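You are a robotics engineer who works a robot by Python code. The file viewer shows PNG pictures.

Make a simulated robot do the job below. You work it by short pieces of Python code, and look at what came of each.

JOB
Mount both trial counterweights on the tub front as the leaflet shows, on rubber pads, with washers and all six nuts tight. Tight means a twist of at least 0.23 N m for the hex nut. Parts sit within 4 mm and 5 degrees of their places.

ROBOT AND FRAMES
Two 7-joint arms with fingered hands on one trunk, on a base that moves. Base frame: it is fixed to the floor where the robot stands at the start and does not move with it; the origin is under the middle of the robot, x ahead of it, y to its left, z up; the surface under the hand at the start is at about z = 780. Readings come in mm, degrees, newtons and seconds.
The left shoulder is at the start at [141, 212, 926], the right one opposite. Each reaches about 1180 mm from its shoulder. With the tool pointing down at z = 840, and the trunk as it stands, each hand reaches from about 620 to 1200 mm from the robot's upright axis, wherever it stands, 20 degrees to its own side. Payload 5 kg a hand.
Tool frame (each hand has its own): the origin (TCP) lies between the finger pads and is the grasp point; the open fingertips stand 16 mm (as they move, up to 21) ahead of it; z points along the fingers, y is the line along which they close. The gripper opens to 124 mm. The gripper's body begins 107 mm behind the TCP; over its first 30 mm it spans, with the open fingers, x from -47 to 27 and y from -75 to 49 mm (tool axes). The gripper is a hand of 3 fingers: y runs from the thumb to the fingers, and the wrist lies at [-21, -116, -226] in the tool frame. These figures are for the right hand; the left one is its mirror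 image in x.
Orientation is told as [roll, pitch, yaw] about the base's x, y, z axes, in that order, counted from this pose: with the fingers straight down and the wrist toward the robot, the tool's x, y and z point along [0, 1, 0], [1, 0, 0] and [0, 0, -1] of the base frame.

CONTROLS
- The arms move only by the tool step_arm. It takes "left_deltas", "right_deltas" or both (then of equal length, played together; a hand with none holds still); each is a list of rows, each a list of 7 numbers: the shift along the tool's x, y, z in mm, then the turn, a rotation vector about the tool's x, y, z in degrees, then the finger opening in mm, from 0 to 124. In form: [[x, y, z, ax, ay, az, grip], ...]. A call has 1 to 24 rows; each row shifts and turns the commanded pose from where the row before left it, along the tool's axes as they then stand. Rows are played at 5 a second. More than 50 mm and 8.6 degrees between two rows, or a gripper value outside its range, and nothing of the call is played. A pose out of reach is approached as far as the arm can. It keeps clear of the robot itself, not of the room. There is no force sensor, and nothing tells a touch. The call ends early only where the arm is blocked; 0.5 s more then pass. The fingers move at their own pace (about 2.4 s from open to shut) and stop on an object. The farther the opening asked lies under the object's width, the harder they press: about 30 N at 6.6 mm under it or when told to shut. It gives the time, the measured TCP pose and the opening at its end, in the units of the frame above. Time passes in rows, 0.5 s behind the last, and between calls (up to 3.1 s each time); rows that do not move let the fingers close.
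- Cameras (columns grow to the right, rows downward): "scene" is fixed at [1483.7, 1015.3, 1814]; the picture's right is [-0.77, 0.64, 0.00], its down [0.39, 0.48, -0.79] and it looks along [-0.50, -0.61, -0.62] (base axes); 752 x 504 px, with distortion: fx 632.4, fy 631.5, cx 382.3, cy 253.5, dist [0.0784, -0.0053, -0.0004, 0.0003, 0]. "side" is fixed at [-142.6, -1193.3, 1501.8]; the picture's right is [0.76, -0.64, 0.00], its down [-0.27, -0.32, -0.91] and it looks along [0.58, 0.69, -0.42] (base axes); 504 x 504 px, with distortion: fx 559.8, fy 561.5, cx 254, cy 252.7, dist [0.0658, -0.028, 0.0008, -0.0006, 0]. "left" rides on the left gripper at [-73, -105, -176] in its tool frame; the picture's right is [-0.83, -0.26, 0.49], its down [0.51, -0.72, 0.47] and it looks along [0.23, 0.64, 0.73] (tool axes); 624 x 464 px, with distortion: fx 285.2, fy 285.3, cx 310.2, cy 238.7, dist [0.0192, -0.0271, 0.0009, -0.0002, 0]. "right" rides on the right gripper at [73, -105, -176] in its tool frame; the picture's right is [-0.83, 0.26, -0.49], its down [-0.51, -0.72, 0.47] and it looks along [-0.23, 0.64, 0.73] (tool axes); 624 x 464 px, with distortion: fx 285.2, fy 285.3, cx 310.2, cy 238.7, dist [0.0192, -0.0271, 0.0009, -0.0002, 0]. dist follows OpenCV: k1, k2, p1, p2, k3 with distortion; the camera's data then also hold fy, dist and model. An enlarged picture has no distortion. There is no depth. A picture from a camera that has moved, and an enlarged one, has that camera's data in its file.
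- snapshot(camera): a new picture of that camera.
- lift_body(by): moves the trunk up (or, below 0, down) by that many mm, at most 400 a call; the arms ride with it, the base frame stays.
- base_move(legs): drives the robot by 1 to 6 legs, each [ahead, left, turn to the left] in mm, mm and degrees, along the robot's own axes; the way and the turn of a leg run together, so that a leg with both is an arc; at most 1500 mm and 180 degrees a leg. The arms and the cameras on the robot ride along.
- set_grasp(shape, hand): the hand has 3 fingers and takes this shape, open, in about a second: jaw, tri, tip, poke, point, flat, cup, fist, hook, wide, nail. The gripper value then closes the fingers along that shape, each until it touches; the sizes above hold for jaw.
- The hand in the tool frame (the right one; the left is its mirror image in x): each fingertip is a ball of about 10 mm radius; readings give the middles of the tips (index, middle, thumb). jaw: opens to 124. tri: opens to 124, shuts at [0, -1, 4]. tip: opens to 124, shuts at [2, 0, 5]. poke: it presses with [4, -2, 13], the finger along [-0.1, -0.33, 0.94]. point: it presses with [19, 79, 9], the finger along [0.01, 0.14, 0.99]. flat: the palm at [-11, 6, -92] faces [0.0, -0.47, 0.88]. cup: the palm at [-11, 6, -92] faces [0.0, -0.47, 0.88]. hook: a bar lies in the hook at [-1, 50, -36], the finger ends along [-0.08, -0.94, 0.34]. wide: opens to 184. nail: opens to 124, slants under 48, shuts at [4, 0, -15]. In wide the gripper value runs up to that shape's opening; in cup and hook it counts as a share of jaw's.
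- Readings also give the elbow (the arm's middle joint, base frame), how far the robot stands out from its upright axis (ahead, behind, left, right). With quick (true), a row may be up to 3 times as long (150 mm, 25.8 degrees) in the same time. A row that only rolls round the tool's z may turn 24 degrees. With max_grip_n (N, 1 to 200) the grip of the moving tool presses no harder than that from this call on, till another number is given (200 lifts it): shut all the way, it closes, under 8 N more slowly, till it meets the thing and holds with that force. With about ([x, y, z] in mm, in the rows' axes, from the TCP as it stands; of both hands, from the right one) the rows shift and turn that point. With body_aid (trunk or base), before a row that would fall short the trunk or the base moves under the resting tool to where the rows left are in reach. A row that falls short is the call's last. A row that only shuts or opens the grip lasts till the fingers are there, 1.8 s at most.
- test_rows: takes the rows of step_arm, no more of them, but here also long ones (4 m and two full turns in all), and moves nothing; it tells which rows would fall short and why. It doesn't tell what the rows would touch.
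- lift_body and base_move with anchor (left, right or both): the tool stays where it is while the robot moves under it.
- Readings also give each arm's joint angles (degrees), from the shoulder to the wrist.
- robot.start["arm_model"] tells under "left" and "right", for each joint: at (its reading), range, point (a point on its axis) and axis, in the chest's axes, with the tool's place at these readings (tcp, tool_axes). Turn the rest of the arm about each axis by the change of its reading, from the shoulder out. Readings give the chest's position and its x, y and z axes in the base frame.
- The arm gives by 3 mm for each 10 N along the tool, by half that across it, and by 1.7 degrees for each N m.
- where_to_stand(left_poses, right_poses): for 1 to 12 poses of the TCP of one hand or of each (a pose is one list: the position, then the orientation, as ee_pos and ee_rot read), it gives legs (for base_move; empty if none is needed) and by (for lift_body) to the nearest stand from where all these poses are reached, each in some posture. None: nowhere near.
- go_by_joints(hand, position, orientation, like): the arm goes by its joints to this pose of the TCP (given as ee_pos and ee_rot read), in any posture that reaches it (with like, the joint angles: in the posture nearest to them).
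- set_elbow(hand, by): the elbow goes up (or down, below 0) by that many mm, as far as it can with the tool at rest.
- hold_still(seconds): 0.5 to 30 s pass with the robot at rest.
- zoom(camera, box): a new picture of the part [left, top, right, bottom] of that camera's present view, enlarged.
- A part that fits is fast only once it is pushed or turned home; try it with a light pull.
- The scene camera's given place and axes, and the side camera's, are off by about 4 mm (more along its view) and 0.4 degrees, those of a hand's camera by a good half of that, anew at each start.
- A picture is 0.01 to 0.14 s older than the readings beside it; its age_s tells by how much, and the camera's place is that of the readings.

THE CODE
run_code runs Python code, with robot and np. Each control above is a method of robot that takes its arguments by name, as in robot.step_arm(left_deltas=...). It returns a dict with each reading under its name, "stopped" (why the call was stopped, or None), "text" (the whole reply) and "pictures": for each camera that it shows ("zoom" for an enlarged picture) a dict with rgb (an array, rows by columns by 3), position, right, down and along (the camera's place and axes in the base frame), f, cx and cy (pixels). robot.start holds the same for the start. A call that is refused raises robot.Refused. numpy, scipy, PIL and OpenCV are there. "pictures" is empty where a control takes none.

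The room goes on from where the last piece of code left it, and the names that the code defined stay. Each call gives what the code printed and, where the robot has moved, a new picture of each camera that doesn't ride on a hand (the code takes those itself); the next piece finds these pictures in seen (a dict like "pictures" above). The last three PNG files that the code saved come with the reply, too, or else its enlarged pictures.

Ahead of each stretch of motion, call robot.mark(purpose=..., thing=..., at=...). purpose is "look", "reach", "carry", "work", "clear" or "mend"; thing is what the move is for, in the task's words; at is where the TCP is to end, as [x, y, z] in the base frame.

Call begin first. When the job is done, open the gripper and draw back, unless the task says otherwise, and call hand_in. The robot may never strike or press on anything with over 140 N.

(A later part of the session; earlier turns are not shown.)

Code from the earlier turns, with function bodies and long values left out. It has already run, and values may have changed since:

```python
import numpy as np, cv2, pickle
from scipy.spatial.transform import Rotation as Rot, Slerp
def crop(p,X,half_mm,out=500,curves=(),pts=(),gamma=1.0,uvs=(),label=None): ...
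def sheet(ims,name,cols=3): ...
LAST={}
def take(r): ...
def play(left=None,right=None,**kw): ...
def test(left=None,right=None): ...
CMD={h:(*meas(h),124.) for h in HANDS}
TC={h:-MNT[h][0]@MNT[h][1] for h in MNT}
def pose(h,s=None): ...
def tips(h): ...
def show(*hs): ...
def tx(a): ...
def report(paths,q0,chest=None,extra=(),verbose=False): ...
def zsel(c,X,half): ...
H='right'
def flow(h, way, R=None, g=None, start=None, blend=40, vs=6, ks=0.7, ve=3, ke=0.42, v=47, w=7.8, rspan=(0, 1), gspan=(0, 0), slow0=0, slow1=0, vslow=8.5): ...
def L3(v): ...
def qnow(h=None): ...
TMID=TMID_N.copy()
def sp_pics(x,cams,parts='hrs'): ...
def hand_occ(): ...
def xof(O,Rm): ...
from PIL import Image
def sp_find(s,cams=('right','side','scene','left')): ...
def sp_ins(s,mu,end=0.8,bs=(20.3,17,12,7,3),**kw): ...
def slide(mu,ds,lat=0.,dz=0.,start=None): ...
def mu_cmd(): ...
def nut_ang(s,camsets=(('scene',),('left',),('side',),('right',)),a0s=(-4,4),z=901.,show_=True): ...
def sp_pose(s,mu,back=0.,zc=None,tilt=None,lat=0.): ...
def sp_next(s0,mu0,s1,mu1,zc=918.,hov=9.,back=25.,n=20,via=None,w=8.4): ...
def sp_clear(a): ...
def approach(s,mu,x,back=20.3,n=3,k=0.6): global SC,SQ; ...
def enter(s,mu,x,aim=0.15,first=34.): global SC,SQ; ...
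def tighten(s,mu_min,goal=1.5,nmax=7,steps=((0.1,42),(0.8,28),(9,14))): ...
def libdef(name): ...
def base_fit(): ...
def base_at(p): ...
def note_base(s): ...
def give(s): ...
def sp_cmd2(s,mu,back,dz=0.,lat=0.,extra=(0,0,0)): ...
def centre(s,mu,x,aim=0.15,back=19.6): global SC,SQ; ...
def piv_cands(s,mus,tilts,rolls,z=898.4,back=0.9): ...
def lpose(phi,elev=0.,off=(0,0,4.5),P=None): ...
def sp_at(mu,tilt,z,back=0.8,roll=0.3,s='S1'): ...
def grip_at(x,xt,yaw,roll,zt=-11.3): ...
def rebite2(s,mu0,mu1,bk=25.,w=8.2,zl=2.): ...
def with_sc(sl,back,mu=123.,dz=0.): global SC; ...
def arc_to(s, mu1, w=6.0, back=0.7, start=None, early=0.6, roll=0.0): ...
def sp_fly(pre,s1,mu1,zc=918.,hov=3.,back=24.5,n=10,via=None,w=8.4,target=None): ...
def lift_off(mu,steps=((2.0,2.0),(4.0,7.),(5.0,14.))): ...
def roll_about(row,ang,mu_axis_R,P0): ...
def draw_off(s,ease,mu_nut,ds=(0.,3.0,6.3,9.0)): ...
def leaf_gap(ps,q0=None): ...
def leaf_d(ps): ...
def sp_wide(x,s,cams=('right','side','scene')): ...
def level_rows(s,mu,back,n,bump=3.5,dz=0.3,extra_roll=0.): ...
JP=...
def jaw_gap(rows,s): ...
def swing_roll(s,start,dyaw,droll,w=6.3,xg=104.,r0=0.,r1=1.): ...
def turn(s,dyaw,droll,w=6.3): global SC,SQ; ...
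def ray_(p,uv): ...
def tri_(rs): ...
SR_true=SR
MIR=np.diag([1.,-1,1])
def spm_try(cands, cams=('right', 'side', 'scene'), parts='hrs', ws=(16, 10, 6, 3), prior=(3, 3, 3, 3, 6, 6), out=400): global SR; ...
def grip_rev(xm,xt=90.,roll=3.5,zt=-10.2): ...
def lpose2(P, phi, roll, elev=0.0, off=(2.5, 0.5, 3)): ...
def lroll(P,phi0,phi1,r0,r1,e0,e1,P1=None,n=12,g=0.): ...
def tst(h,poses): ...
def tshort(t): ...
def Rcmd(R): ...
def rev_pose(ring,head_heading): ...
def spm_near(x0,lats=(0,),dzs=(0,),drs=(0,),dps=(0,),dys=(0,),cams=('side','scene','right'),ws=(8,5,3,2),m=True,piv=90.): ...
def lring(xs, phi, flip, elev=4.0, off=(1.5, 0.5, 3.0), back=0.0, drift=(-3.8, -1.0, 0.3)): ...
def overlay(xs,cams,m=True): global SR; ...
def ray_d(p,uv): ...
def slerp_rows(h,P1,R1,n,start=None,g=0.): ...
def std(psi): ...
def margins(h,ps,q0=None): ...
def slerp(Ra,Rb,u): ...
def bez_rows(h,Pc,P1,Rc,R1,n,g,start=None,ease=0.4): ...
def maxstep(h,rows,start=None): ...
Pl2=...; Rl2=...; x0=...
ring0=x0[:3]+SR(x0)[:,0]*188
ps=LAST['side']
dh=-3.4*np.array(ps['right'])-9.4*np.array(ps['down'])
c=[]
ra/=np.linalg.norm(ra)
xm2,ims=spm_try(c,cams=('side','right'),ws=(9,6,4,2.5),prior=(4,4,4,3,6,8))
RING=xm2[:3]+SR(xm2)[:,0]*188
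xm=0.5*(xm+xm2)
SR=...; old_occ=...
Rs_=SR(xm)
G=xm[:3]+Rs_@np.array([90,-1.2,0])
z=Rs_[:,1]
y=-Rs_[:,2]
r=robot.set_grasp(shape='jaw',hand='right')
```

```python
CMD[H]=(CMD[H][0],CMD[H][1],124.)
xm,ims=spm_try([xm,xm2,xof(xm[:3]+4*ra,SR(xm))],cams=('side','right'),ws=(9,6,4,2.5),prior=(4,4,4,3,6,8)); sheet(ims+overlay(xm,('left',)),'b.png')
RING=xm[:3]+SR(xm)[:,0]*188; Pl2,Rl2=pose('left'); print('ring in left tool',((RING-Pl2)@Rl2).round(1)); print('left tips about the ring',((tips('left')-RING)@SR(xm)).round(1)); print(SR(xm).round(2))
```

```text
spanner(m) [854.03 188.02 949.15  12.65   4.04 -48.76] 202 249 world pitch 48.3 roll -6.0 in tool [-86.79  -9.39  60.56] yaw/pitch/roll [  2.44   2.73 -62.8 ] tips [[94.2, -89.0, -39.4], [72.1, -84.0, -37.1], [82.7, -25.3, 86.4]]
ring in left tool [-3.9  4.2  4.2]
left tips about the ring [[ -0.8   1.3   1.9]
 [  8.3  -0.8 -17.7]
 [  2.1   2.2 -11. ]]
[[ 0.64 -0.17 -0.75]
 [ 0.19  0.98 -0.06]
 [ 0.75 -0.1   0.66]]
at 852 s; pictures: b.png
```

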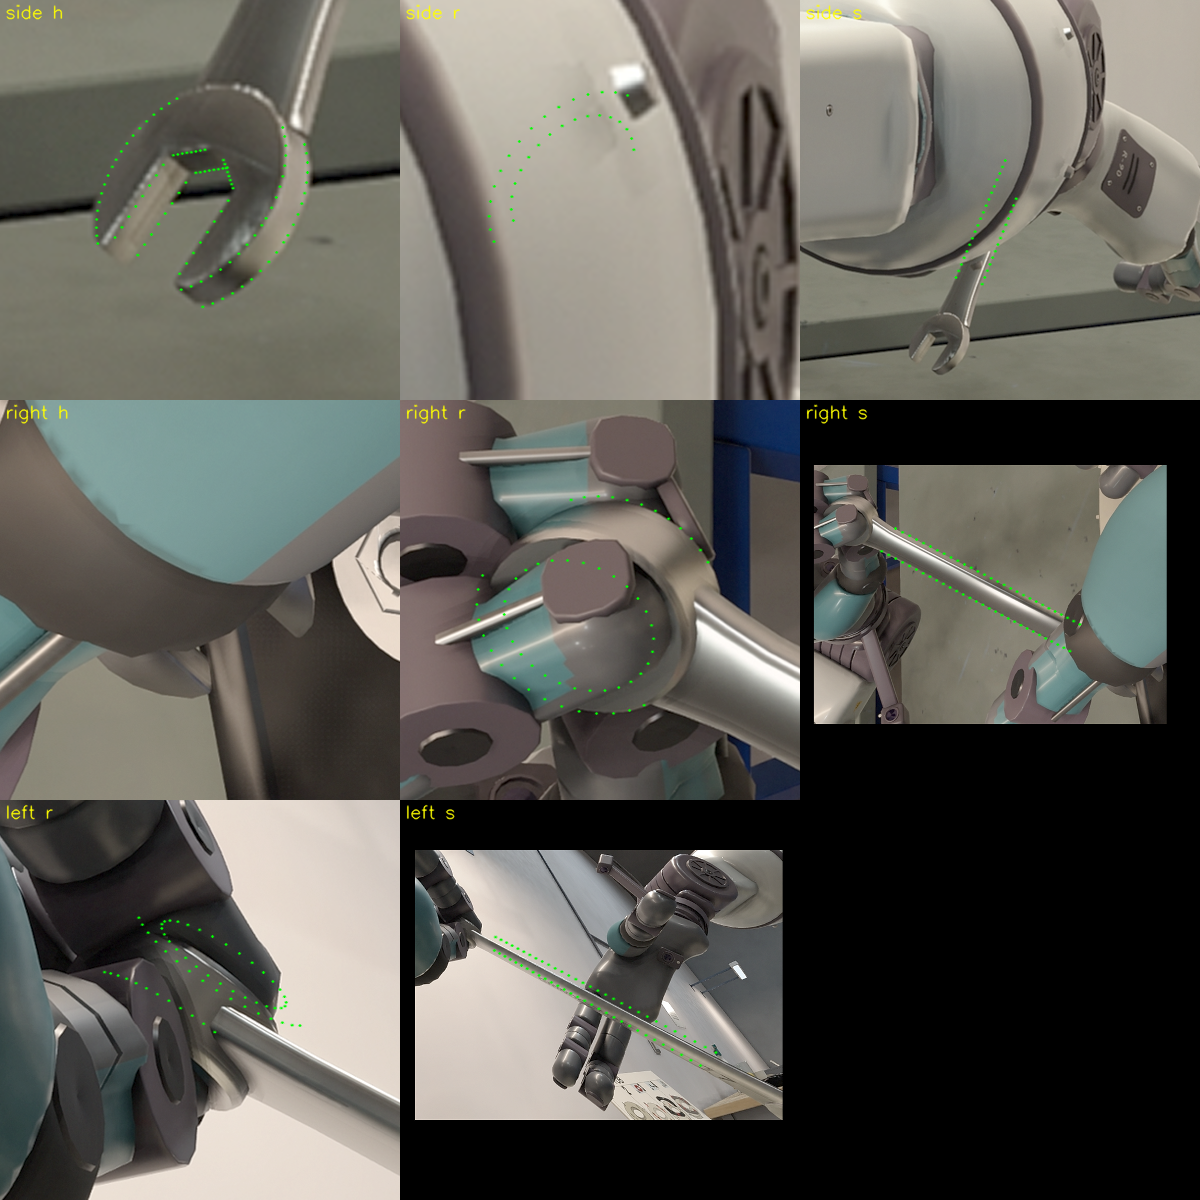

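```python
def flat_pose(xs,off=(-1.5,0,4.5)):
    Rs_=SR(xs); G=xs[:3]+Rs_@np.array([90,-1.2,0]); z=Rs_[:,1]; y=-Rs_[:,2]; Rh=np.c_[np.cross(y,z),y,z]; return G-Rh@np.array(off),Rh
Pf,Rf=flat_pose(xm); bs=np.array([-0.1,2.0,-0.9])
b=flow(H,[Pf-45*Rf[:,2]-bs,Pf-bs],R=Rcmd(Rf),g=44.,rspan=(0,0.55),gspan=(0,0.1),ve=3)
print(len(b),test(right=b)[:22],report({H:b,'left':[CMD['left']]*len(b)},{h:qnow(h) for h in ('left','right')}))
robot.mark(purpose='mend',thing='spanner',at=L3(b[-1][0])); play(right=b); show(H); show('left')
xm,ims=spm_try([xm,xm2,xof(xm[:3]+4*ra,SR(xm)),xof(xm[:3]-2.5*SR(xm)[:,2],SR(xm))],cams=('side','right'),ws=(9,6,4,2.5),prior=(4,4,4,3,6,8)); 
G=xm[:3]+SR(xm)@np.array([90,-1.2,0]); o=[]
for c in ('left','scene','right'):
    p=zsel(c,G,55); o.append(crop(p,G,45,out=400,gamma=0.7,label=c))
sheet(ims+o,'b.png')
P,R=pose(H); print('handle middle in right tool',((G-P)@R).round(1),(R.T@SR(xm)).round(2))
```

```text
8 every row is in reach
  | right margin 33 (j5) room 126 dq 16.4 err 0.0 end [102, 35, -81, 82, 129, -47, 58] | left margin 32 (j5) room 114 dq 1.5 err 0.0 end [100, 43, -95, 69, -132, -76, -134] | gap 166
right p [ 911.9  199.4 1017.3] rpy [82.1 40.9  4.5] dp [-1.54  1.48 -1.64] dr [ 0.01 -0.01 -0.06] g 45.5 tips [[7.7, 28.7, 4.6], [-15.6, 31.2, 3.8], [0.2, -33.6, 3.1]] q [102, 35, -81, 82, 129, -47, 58] elb [442.0, -208.0, 1126.0]
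stop 326 t 853.9 chest [195.9, 360.6, 1240.8] base [142.7, 379.4, -18.7]
left p [ 977.7  227.2 1084.8] rpy [-167.7  -86.3   72.7] dp [-4.83 -1.96  0.39] dr [0.26 0.07 0.17] g 0.0 tips [[-6.2, 4.7, 3.4], [14.6, -0.6, 0.4], [5.0, -1.3, -0.2]] q [100, 43, -95, 70, -132, -75, -134] elb [715.0, 725.0, 1113.0]
stop 326 t 853.9 chest [195.9, 360.6, 1240.8] base [142.7, 379.4, -18.7]
spanner(m) [861.01 199.07 943.45  13.62   9.52 -48.97] 124 165 world pitch 49.8 roll -2.0 in tool [-87.7   10.09  15.85] yaw/pitch/roll [ -1.23  -1.09 -85.2 ] tips [[95.2, -11.1, -19.8], [71.8, -12.5, -21.7], [89.0, -7.5, 42.6]]
handle middle in right tool [ 2.2  8.3 12.9] [[ 1.    0.02 -0.02]
 [-0.02 -0.08 -1.  ]
 [-0.02  1.   -0.08]]
at 854 s; pictures: scene, side, b.png
```

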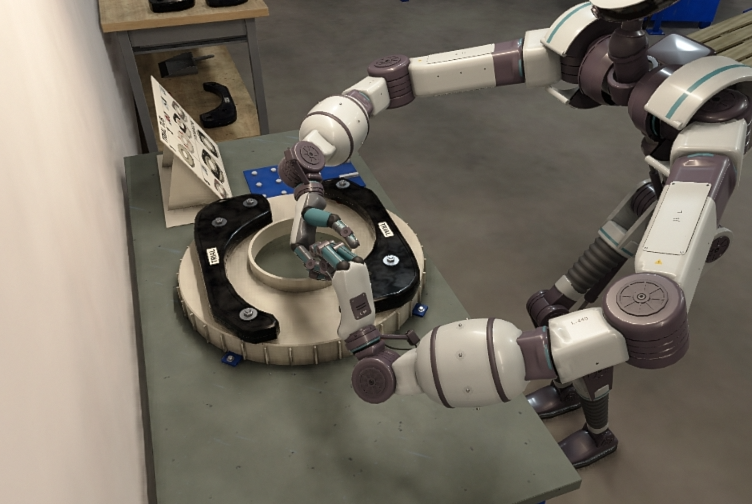

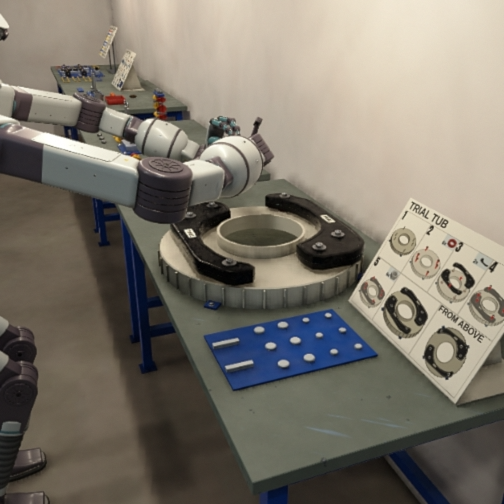

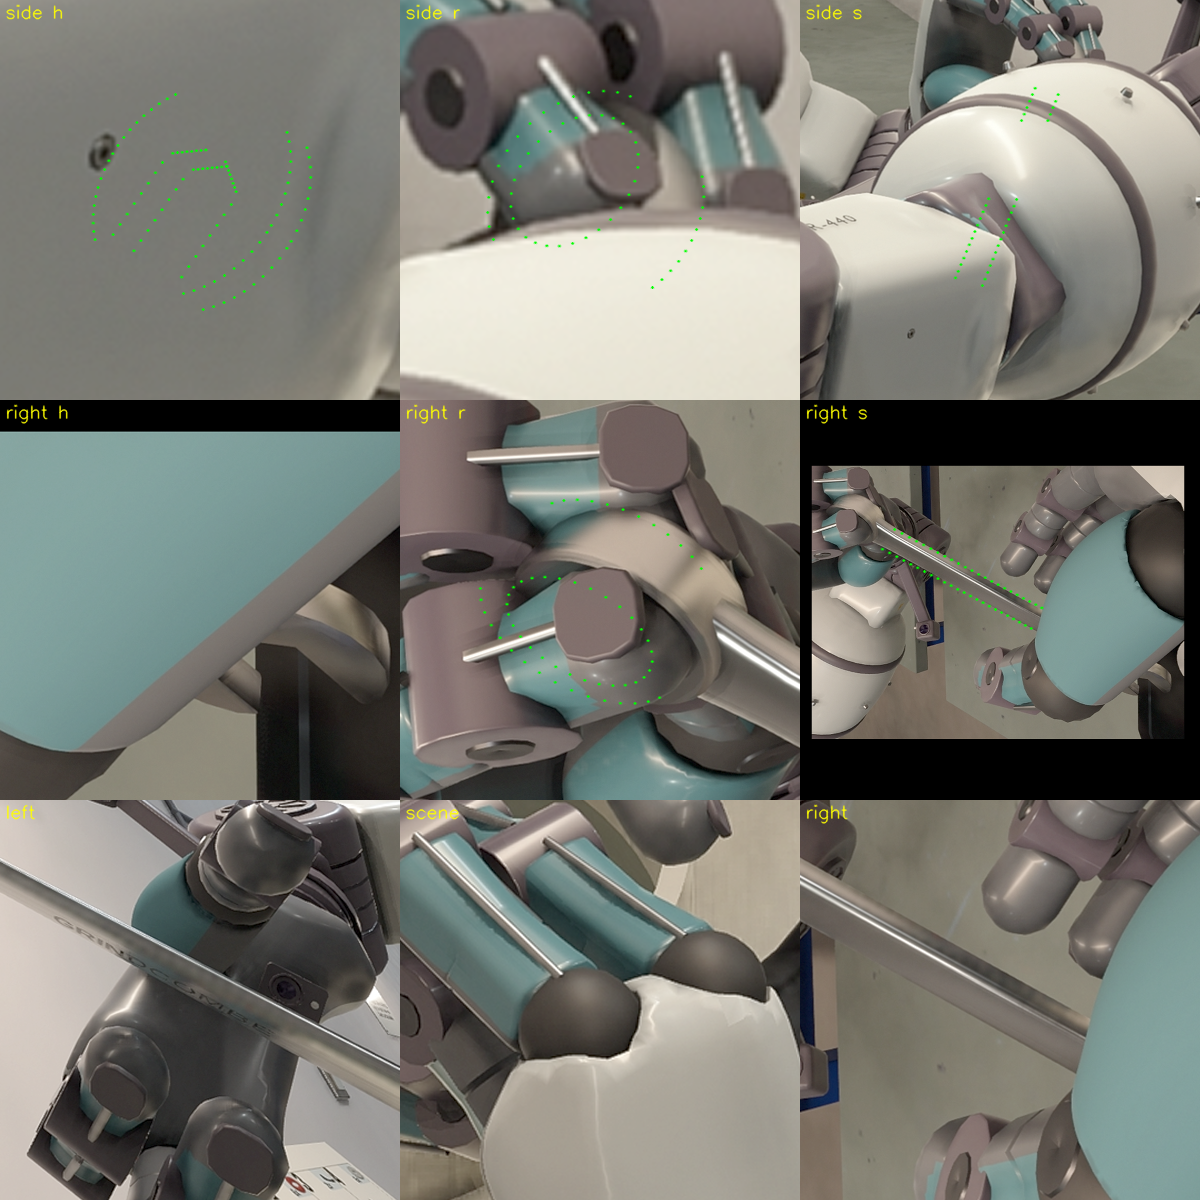

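```python
x3=np.array([854.03,188.02,949.15,12.65,4.04,-48.76]); x1=np.array([857.82,193.35,947.09,12.42,5.77,-48.76]); xn=xm.copy()
def proj_(p,X):
    d=np.asarray(X)-np.array(p['position']); z=d@np.array(p['along']); return np.stack([p['cx']+p['f']*(d@np.array(p['right']))/z,p['cy']+p['f']*(d@np.array(p['down']))/z],-1)
from PIL import ImageDraw
pz=zsel('scene',x1[:3],45); im=Image.fromarray((255*(pz['rgb']/255.)**0.6).astype(np.uint8)); d=ImageDraw.Draw(im)
for xs,col in ((xm2,'red'),(x3,'yellow'),(x1,'lime'),(xn,'cyan')):
    W=xs[:3]+(JP*np.array([1,-1,1]))@SR(xs).T
    for u,v in proj_(pz,W[:8]): d.ellipse([u-2,v-2,u+2,v+2],fill=col)
im.save('a.png')
G=x3[:3]+SR(x3)@np.array([90,-1.2,0]); P,R=pose(H)
pz2=zsel('left',G,60); im=Image.fromarray((255*(pz2['rgb']/255.)**0.7).astype(np.uint8)); d=ImageDraw.Draw(im)
for xs,col in ((xm2,'red'),(x3,'yellow'),(x1,'lime'),(xn,'cyan')):
    for u,v in proj_(pz2,xs[:3]+np.array([[t,-(1.91-1.77*(t-42)/123),0] for t in range(40,170,8)])@SR(xs).T): d.ellipse([u-1.5,v-1.5,u+1.5,v+1.5],fill=col)
for t_ in tips(H):
    u,v=proj_(pz2,t_); rr_=9.5*pz2['f']/((t_-pz2['position'])@np.array(pz2['along'])); d.ellipse([u-rr_,v-rr_,u+rr_,v+rr_],outline='magenta')
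im.save('b.png')
pz3=zsel('right',G,60); im=Image.fromarray((255*(pz3['rgb']/255.)**0.7).astype(np.uint8)); d=ImageDraw.Draw(im)
for xs,col in ((xm2,'red'),(x3,'yellow'),(x1,'lime'),(xn,'cyan')):
    for u,v in proj_(pz3,xs[:3]+np.array([[t,-(1.91-1.77*(t-42)/123),0] for t in range(40,170,8)])@SR(xs).T): d.ellipse([u-1.5,v-1.5,u+1.5,v+1.5],fill=col)
for t_ in tips(H):
    u,v=proj_(pz3,t_); rr_=9.5*pz3['f']/((t_-pz3['position'])@np.array(pz3['along'])); d.ellipse([u-rr_,v-rr_,u+rr_,v+rr_],outline='magenta')
im.save('c.png')
for nm,p_ in (('scene',pz),('left',pz2),('right',pz3),('side',ps)): v=(G-p_['position'])@R; print(nm,(v/np.linalg.norm(v[1:])).round(2))
for xs in (xm2,x3,x1,xn): print(((xs[:3]+SR(xs)@np.array([90,-1.2,0])-P)@R).round(1))
```

```text
scene [-1.8   0.07 -1.  ]
left [-0.03 -0.23 -0.97]
right [-0.35  0.5   0.86]
side [0.33 0.69 0.72]
[-1.   0.5  4. ]
[0.1 0.6 4.7]
[1.9 4.6 8. ]
[ 2.2  8.3 12.9]
at 854 s; pictures: a.png, b.png, c.png
```

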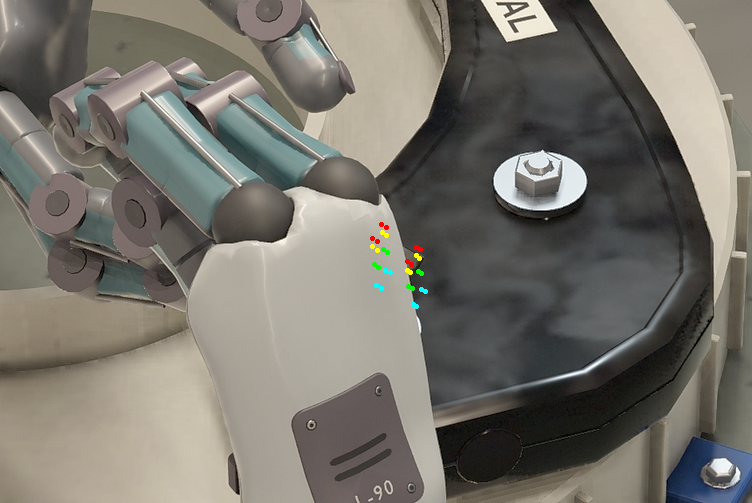

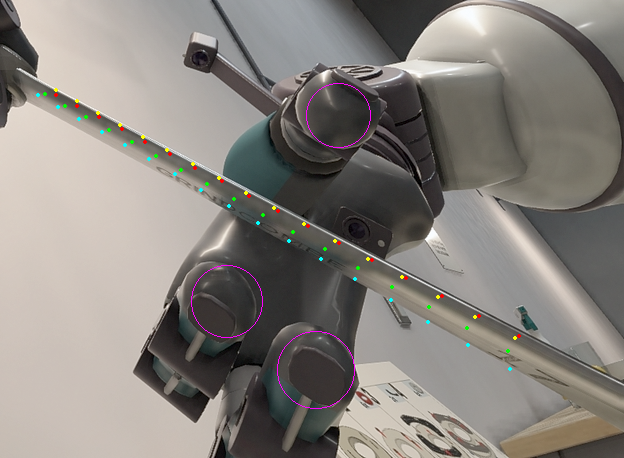

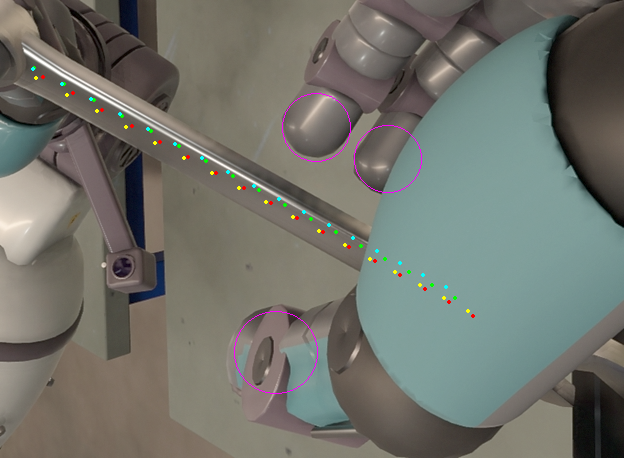

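```python
x1=np.array([857.82,193.35,947.09,12.42,5.77,-48.76]); x3=np.array([854.03,188.02,949.15,12.65,4.04,-48.76])
show('left','right')
ims=overlay(x1,('right','side','scene','left'))
print(len(ims))
sheet(ims,'a.png',cols=3)
import inspect
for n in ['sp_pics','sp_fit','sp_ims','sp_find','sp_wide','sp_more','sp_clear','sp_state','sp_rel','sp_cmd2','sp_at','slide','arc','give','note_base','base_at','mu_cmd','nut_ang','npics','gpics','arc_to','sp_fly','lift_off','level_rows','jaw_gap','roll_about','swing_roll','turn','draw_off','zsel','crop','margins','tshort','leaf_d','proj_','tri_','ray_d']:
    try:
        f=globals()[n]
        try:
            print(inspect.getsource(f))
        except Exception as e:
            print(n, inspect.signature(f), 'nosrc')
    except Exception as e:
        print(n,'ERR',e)
```

```text
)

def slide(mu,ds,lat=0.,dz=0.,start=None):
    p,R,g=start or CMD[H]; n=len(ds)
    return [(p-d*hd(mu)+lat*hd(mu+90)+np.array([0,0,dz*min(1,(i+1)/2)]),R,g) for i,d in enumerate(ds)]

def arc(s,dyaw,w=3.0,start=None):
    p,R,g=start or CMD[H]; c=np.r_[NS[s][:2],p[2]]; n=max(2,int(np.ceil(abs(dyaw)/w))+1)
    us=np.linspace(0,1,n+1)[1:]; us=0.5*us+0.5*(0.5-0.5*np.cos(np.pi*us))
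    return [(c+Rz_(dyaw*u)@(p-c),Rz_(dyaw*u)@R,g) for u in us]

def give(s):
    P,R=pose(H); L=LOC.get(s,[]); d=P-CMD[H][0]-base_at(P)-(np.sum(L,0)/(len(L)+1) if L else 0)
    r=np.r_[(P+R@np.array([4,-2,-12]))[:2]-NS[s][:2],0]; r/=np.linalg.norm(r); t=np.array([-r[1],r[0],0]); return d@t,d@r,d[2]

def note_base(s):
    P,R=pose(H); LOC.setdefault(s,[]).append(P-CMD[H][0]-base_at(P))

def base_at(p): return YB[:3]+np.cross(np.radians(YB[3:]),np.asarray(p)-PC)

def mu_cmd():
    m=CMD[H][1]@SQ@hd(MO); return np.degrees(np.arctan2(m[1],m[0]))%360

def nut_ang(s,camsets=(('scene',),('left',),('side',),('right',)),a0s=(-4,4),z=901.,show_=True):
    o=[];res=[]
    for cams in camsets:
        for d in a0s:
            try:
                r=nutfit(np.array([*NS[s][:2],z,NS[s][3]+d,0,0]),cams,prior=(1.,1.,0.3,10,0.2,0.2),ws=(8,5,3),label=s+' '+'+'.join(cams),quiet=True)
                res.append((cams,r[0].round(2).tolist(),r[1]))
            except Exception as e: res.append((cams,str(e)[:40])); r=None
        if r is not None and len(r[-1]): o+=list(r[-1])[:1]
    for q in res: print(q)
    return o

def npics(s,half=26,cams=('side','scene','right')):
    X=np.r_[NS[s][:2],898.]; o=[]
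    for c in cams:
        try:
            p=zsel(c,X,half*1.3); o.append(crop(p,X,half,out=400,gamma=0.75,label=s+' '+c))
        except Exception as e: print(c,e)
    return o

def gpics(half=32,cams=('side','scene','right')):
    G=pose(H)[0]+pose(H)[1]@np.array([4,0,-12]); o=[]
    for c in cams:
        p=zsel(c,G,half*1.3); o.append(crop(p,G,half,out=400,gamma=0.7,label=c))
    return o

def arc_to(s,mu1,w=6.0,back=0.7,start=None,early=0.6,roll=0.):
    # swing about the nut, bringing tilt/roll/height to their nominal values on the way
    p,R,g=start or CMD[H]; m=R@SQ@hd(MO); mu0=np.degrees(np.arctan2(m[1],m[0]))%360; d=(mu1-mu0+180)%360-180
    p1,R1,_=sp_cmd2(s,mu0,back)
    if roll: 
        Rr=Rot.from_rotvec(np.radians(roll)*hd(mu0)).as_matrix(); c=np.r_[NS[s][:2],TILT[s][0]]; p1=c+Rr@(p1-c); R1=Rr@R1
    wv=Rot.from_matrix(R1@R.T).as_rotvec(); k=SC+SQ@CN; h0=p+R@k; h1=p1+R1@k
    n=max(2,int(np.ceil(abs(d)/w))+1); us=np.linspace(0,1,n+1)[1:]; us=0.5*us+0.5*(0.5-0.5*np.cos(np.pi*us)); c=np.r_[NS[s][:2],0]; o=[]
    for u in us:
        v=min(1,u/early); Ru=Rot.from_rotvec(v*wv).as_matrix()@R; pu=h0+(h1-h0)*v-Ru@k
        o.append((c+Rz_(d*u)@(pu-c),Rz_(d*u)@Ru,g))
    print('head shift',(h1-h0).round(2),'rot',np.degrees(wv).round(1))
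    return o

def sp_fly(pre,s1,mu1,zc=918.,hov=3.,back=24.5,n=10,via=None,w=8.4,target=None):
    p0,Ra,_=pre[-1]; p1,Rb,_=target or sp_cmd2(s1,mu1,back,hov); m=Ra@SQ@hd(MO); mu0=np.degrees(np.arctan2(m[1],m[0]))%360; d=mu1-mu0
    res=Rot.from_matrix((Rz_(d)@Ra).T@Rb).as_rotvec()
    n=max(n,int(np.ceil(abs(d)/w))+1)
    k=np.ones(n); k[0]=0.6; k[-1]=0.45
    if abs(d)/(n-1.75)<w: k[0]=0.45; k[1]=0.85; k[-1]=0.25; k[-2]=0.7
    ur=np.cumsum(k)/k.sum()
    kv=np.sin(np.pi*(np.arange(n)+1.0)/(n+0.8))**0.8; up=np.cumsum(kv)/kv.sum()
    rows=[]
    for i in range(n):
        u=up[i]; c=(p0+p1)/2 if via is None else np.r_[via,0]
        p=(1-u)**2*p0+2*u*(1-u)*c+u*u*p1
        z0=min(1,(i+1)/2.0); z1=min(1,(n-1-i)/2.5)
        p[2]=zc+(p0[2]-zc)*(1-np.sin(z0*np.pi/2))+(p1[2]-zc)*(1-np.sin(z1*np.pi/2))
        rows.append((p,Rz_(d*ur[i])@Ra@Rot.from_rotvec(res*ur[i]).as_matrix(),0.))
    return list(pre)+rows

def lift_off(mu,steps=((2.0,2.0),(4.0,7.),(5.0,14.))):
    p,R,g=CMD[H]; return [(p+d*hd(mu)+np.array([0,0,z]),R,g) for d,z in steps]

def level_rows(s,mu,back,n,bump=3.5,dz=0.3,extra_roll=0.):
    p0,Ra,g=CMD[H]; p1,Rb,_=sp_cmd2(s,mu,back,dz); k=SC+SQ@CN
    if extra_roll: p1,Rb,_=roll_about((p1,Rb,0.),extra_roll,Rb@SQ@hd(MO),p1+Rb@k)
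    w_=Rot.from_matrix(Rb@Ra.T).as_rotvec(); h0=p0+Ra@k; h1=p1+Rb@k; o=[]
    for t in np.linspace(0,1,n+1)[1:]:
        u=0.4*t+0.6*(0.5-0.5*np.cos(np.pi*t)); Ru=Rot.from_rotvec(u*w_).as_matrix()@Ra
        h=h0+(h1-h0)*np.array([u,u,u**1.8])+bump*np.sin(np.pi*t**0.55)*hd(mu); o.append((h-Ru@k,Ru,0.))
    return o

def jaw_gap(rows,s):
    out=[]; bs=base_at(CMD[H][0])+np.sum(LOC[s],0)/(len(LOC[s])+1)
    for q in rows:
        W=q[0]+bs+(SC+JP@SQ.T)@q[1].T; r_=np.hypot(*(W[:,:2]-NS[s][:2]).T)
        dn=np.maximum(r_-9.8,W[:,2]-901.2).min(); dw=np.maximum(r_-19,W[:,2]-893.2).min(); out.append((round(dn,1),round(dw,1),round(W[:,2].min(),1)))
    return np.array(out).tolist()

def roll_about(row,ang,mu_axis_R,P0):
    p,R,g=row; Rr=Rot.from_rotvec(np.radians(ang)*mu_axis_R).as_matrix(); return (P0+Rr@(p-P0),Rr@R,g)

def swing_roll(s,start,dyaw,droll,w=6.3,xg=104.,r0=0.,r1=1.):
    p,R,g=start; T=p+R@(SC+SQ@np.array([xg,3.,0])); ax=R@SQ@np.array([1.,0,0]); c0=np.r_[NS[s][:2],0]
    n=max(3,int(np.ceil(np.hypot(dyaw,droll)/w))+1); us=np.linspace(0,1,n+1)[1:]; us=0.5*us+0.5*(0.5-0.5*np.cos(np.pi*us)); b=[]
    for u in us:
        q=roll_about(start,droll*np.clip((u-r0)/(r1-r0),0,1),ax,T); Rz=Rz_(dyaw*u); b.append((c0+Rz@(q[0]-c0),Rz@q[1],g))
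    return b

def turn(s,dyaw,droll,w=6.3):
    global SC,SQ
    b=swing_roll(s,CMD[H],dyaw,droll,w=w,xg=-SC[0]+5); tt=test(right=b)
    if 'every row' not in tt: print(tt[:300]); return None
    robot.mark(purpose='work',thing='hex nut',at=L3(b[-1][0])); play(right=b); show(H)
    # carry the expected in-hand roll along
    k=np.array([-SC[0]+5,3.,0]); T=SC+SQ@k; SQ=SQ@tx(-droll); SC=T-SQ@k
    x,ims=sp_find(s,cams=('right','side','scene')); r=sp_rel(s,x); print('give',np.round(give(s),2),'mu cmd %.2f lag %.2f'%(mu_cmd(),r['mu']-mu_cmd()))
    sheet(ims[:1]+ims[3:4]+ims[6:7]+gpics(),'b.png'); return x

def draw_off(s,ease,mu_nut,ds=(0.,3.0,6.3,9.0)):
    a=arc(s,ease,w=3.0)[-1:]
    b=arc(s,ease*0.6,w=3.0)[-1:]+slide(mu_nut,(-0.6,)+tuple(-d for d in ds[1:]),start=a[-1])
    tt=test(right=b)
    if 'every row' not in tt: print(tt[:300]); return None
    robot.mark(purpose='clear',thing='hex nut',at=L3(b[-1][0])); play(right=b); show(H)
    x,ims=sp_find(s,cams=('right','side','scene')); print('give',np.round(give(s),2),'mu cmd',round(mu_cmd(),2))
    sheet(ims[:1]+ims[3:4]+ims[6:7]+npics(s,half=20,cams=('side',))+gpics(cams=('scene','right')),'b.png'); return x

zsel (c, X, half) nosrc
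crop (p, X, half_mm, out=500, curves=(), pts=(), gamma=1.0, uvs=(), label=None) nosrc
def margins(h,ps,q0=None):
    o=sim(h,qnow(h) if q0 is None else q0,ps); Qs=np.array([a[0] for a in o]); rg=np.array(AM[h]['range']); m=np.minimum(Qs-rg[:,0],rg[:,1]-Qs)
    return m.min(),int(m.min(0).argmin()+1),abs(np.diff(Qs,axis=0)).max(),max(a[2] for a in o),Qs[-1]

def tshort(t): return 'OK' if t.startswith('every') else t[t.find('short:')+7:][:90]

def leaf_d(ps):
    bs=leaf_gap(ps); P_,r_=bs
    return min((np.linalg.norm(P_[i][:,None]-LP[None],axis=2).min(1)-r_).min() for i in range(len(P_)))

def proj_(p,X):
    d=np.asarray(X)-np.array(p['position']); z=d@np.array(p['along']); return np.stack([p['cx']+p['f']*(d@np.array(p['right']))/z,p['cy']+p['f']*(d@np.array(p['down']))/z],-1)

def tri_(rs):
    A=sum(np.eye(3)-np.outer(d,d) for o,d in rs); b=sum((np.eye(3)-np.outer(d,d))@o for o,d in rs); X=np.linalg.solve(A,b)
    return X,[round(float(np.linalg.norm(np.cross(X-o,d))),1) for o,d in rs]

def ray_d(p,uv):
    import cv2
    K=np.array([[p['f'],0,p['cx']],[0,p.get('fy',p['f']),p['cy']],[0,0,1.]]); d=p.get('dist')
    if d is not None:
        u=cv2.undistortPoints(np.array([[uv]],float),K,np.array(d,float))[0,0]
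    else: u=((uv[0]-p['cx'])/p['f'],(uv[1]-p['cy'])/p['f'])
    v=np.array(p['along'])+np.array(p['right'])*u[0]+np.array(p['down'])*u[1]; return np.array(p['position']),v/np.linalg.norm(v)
at 854 s; pictures: a.png
```

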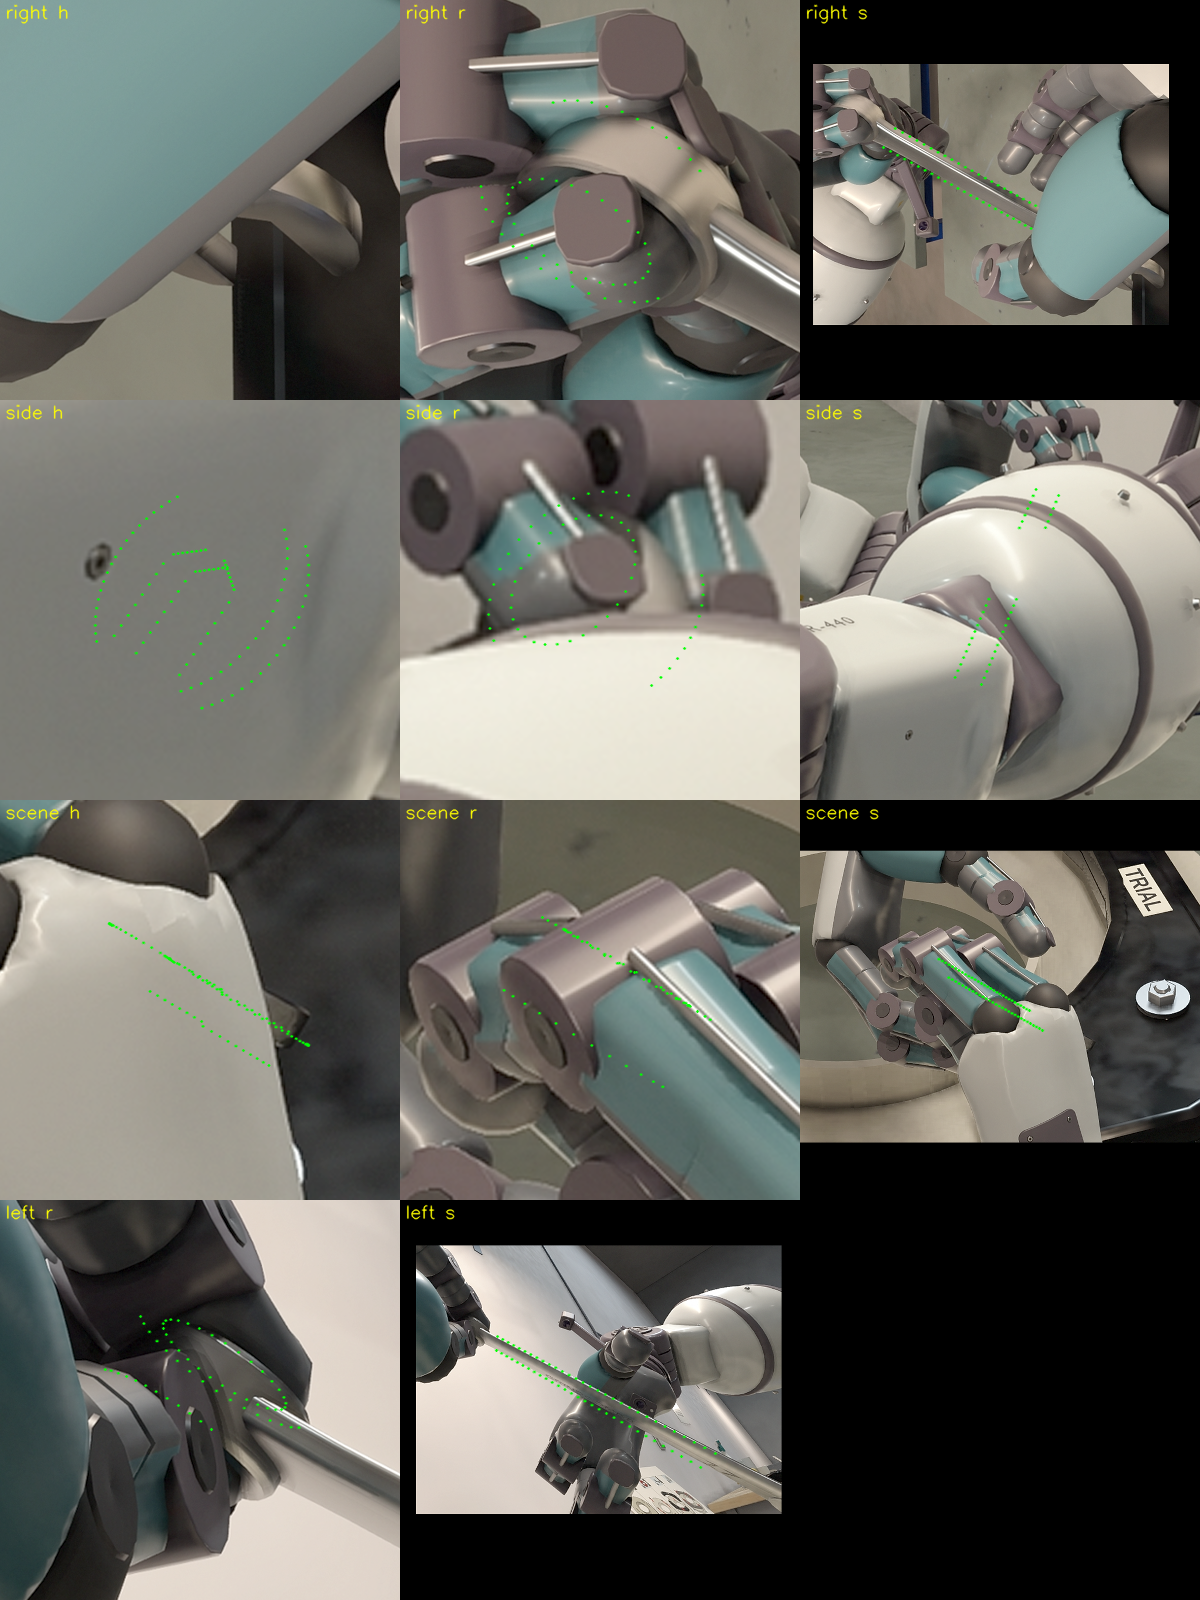

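```python
from PIL import Image
import cv2
show('left','right')
P,R=pose('right'); G=P+R@np.array([0,0,5.])
o=[]
for c in ('left','right'):
    p=zsel(c,G,70)
    im=p['rgb'].copy(); 
    print(c,im.shape,p['f'],p['cx'],p['cy'])
    im=(255*(im/255.)**0.75).astype(np.uint8)
    for t in tips('right'):
        u=proj_(p,t); cv2.circle(im,(int(u[0]),int(u[1])),3,(255,0,0),-1)
    for xx,col in ((x1,(0,255,0)),(x3,(0,0,255))):
        for s_ in np.arange(30,160,10):
            u=proj_(p,xx[:3]+SR(xx)@np.array([s_,-1.2,0])); cv2.circle(im,(int(u[0]),int(u[1])),2 if s_!=90 else 4,col,-1)
    Image.fromarray(im).save(c+'.png')
    globals()['pp_'+c]=p
print(tips('right'),(tips('right')-P)@R)
```

```text
left p [ 977.7  227.2 1084.8] rpy [-167.7  -86.3   72.7] dp [-4.83 -1.96  0.39] dr [0.26 0.07 0.17] g 0.0 tips [[-6.2, 4.7, 3.4], [14.6, -0.6, 0.4], [5.0, -1.3, -0.2]] q [100, 43, -95, 70, -132, -75, -134] elb [715.0, 725.0, 1113.0]
right p [ 911.9  199.4 1017.3] rpy [82.1 40.9  4.5] dp [-1.54  1.48 -1.64] dr [ 0.01 -0.01 -0.06] g 45.5 tips [[7.7, 28.7, 4.6], [-15.6, 31.2, 3.8], [0.2, -33.6, 3.1]] q [102, 35, -81, 82, 129, -47, 58] elb [442.0, -208.0, 1126.0]
stop 326 t 853.9 chest [195.9, 360.6, 1240.8] base [142.7, 379.4, -18.7]
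left (458, 624, 3) 523.0 40.8 18.4
right (458, 624, 3) 721.3 318.6 72.5
[[ 937.61  207.07 1003.8 ]
 [ 924.8   202.06  984.81]
 [ 886.18  200.46 1039.17]] [[  7.7  28.7   4.6]
 [-15.6  31.2   3.8]
 [  0.2 -33.6   3.1]]
at 854 s; pictures: left.png, right.png
```

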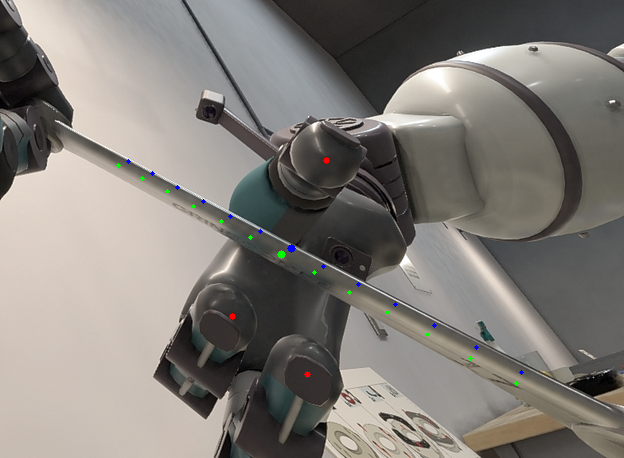

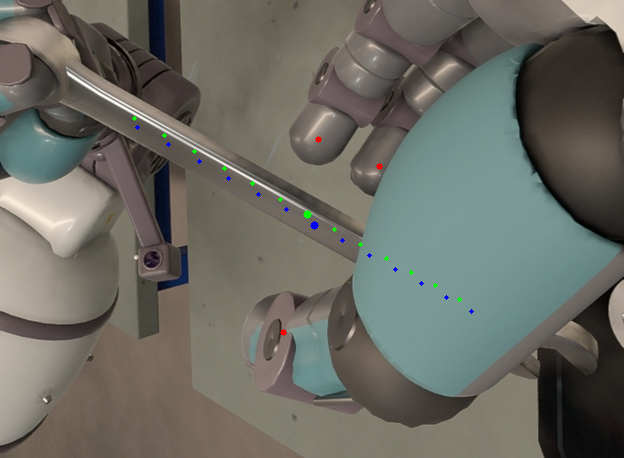

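```python
def plane_of(p,uvs):
    ds=[ray_d(p,uv)[1] for uv in uvs]; o=np.array(p['position']); n=np.linalg.svd(np.array(ds))[2][-1]; return n,n@o
n1,d1=plane_of(pp_left,[(100,149),(283,250),(520,379)])
n2,d2=plane_of(pp_right,[(100,102),(307,218),(355,245)])
ax=np.cross(n1,n2); print('sin',np.linalg.norm(ax)); ax/=np.linalg.norm(ax)
P,R=pose('right')
X=np.linalg.solve(np.array([n1,n2,R[:,0]]),[d1,d2,R[:,0]@P]); print((X-P)@R,ax@R)
for xx in (x1,x3):
    print(((xx[:3]+SR(xx)@np.array([90,-1.2,0]))-P)@R,(R.T@SR(xx)).round(2))
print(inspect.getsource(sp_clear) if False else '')
print(TC,TMID)
```

```text
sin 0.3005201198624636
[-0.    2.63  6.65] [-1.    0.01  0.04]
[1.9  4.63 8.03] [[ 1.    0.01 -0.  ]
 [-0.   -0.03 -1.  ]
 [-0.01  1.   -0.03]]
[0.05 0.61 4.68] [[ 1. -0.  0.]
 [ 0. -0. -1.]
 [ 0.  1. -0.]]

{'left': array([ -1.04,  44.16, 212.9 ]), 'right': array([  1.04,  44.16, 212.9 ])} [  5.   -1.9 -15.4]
at 854 s; pictures: none, as the robot has not moved
```

```python
p,R,g=CMD['right']
p1=p+R@np.array([2.0,3.0,2.3])
rows=[(p+R@np.array([1.2,1.8,1.4]),R,30.),(p1,R,16.),(p1,R,0.),(p1,R,0.),(p1,R,0.)]
print(test(right=rows)[:200])
robot.mark(purpose='mend',thing='spanner',at=L3(p1))
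r=play(right=rows,max_grip_n=20)
show('left','right')
P,R=pose('right'); G=P+R@np.array([0,0,5.])
o=[]
for c in ('left','right'):
    p=zsel(c,G,70); im=(255*(p['rgb']/255.)**0.75).astype(np.uint8)
    for t in tips('right'):
        u=proj_(p,t); cv2.circle(im,(int(u[0]),int(u[1])),3,(255,0,0),-1)
    Image.fromarray(im).save(c+'.png'); globals()['pp_'+c]=p
```

```text
every row is in reach
right fingertips at the last pose, as now bent (base frame): [[942.0, 209.0, 1004.0], [928.0, 205.0, 985.0], [890.0, 203.0, 1040.0]]
left p [ 977.6  228.1 1085.1] rpy [-169.5  -86.2   73.9] dp [-4.93 -1.11  0.65] dr [ 0.22 -0.04 -0.29] g 0.0 tips [[-6.2, 4.7, 3.4], [14.6, -0.6, 0.4], [5.2, -0.5, 0.5]] q [100, 43, -95, 70, -132, -75, -134] elb [714.0, 720.0, 1117.0]
right p [ 916.   202.2 1017.1] rpy [82.  41.   4.5] dp [-0.52  1.49 -1.12] dr [-0.09  0.05 -0.06] g 0.8 tips [[9.5, 7.9, 4.7], [-15.3, 8.0, 3.8], [0.1, -12.0, 2.2]] q [102, 34, -81, 82, 129, -47, 58] elb [446.0, -204.0, 1123.0]
stop 327 t 856.8 chest [196.1, 360.7, 1240.8] base [142.7, 379.4, -18.7]
at 857 s; pictures: scene, side, left.png, right.png
```

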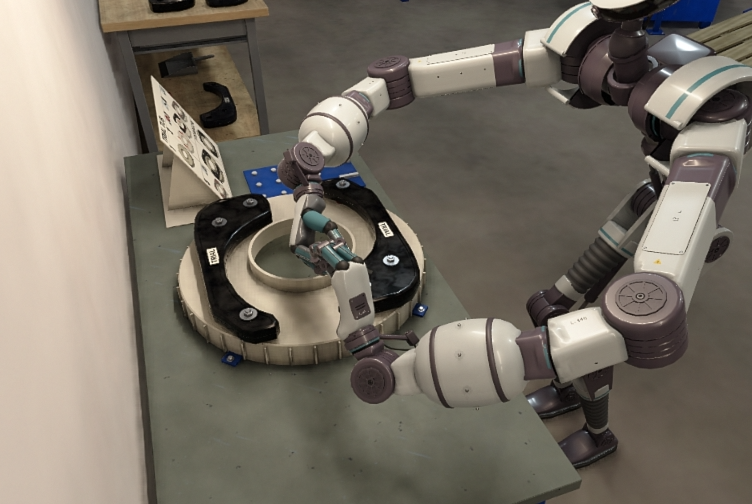

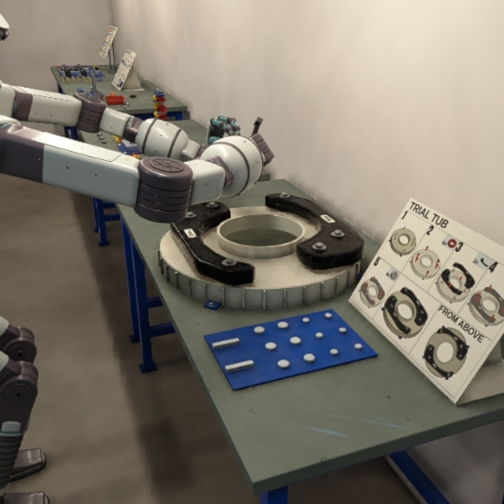

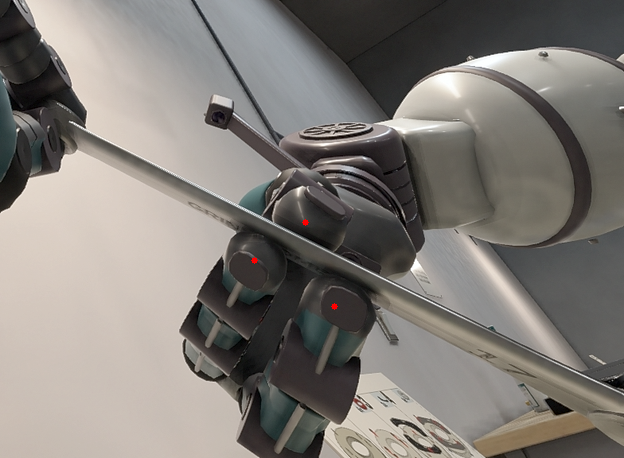

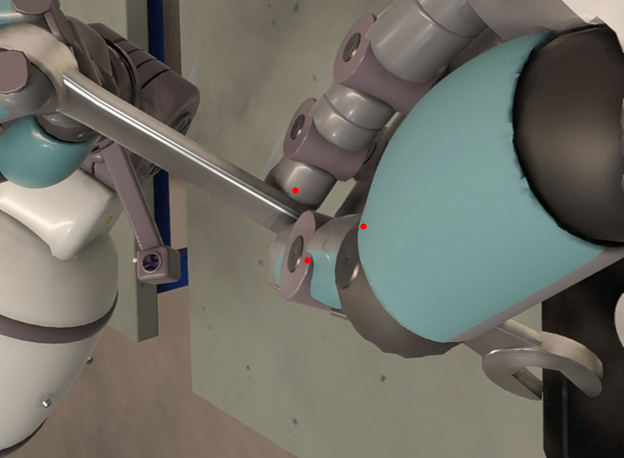

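```python
P,R=pose('right'); G=P+R@np.array([0,-2,5.])
n1,d1=plane_of(pp_left,[(100,152),(200,203),(400,302),(520,365)])
n2,d2=plane_of(pp_right,[(100,110),(200,166),(275,208)])
ax=np.cross(n1,n2); print('sin',np.linalg.norm(ax)); ax/=np.linalg.norm(ax)
X=np.linalg.solve(np.array([n1,n2,R[:,0]]),[d1,d2,R[:,0]@P]); print((X-P)@R,ax@R)
o=[]
for c in ('left','right','scene'):
    p=zsel(c,G,40); o.append(crop(p,G,32,out=500,gamma=0.7,label=c))
sheet(o,'a.png')
xg=xof(P+R@np.array([-90+0.,-2.0,6.2]),R@np.array([[1,0,0],[0,0,-1],[0,1,0.]]))
x,ims=spm_near(xg,lats=(-2,0,2),cams=('left','right'),ws=(6,4,2.5))
sheet(ims,'b.png'); print(((x[:3]+SR(x)@np.array([90,-1.2,0]))-P)@R,(R.T@SR(x)).round(2))
```

```text
sin 0.28768309979887374
[-0.   -1.59  3.45] [1.   0.05 0.07]
spanner(m) [856.29 189.25 950.85  12.1    3.82 -48.74] 197 206 world pitch 48.3 roll -5.7 in tool [-90.04  -2.23   4.26] yaw/pitch/roll [  0.1   -0.35 -89.97] tips [[99.6, 1.0, -9.9], [74.8, -0.0, -10.1], [90.1, -1.5, 9.9]]
spanner(m) [856.08 189.11 950.77  11.68   3.01 -48.8 ] 207 207 world pitch 48.2 roll -6.1 in tool [-90.26  -2.34   4.17] yaw/pitch/roll [  0.19  -0.44 -90.68] tips [[99.8, 1.4, -9.9], [75.0, 0.3, -10.1], [90.3, -1.4, 10.0]]
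[-0.27 -2.05  2.28] [[ 1.    0.01  0.  ]
 [ 0.    0.01 -1.  ]
 [-0.01  1.    0.01]]
at 857 s; pictures: a.png, b.png
```

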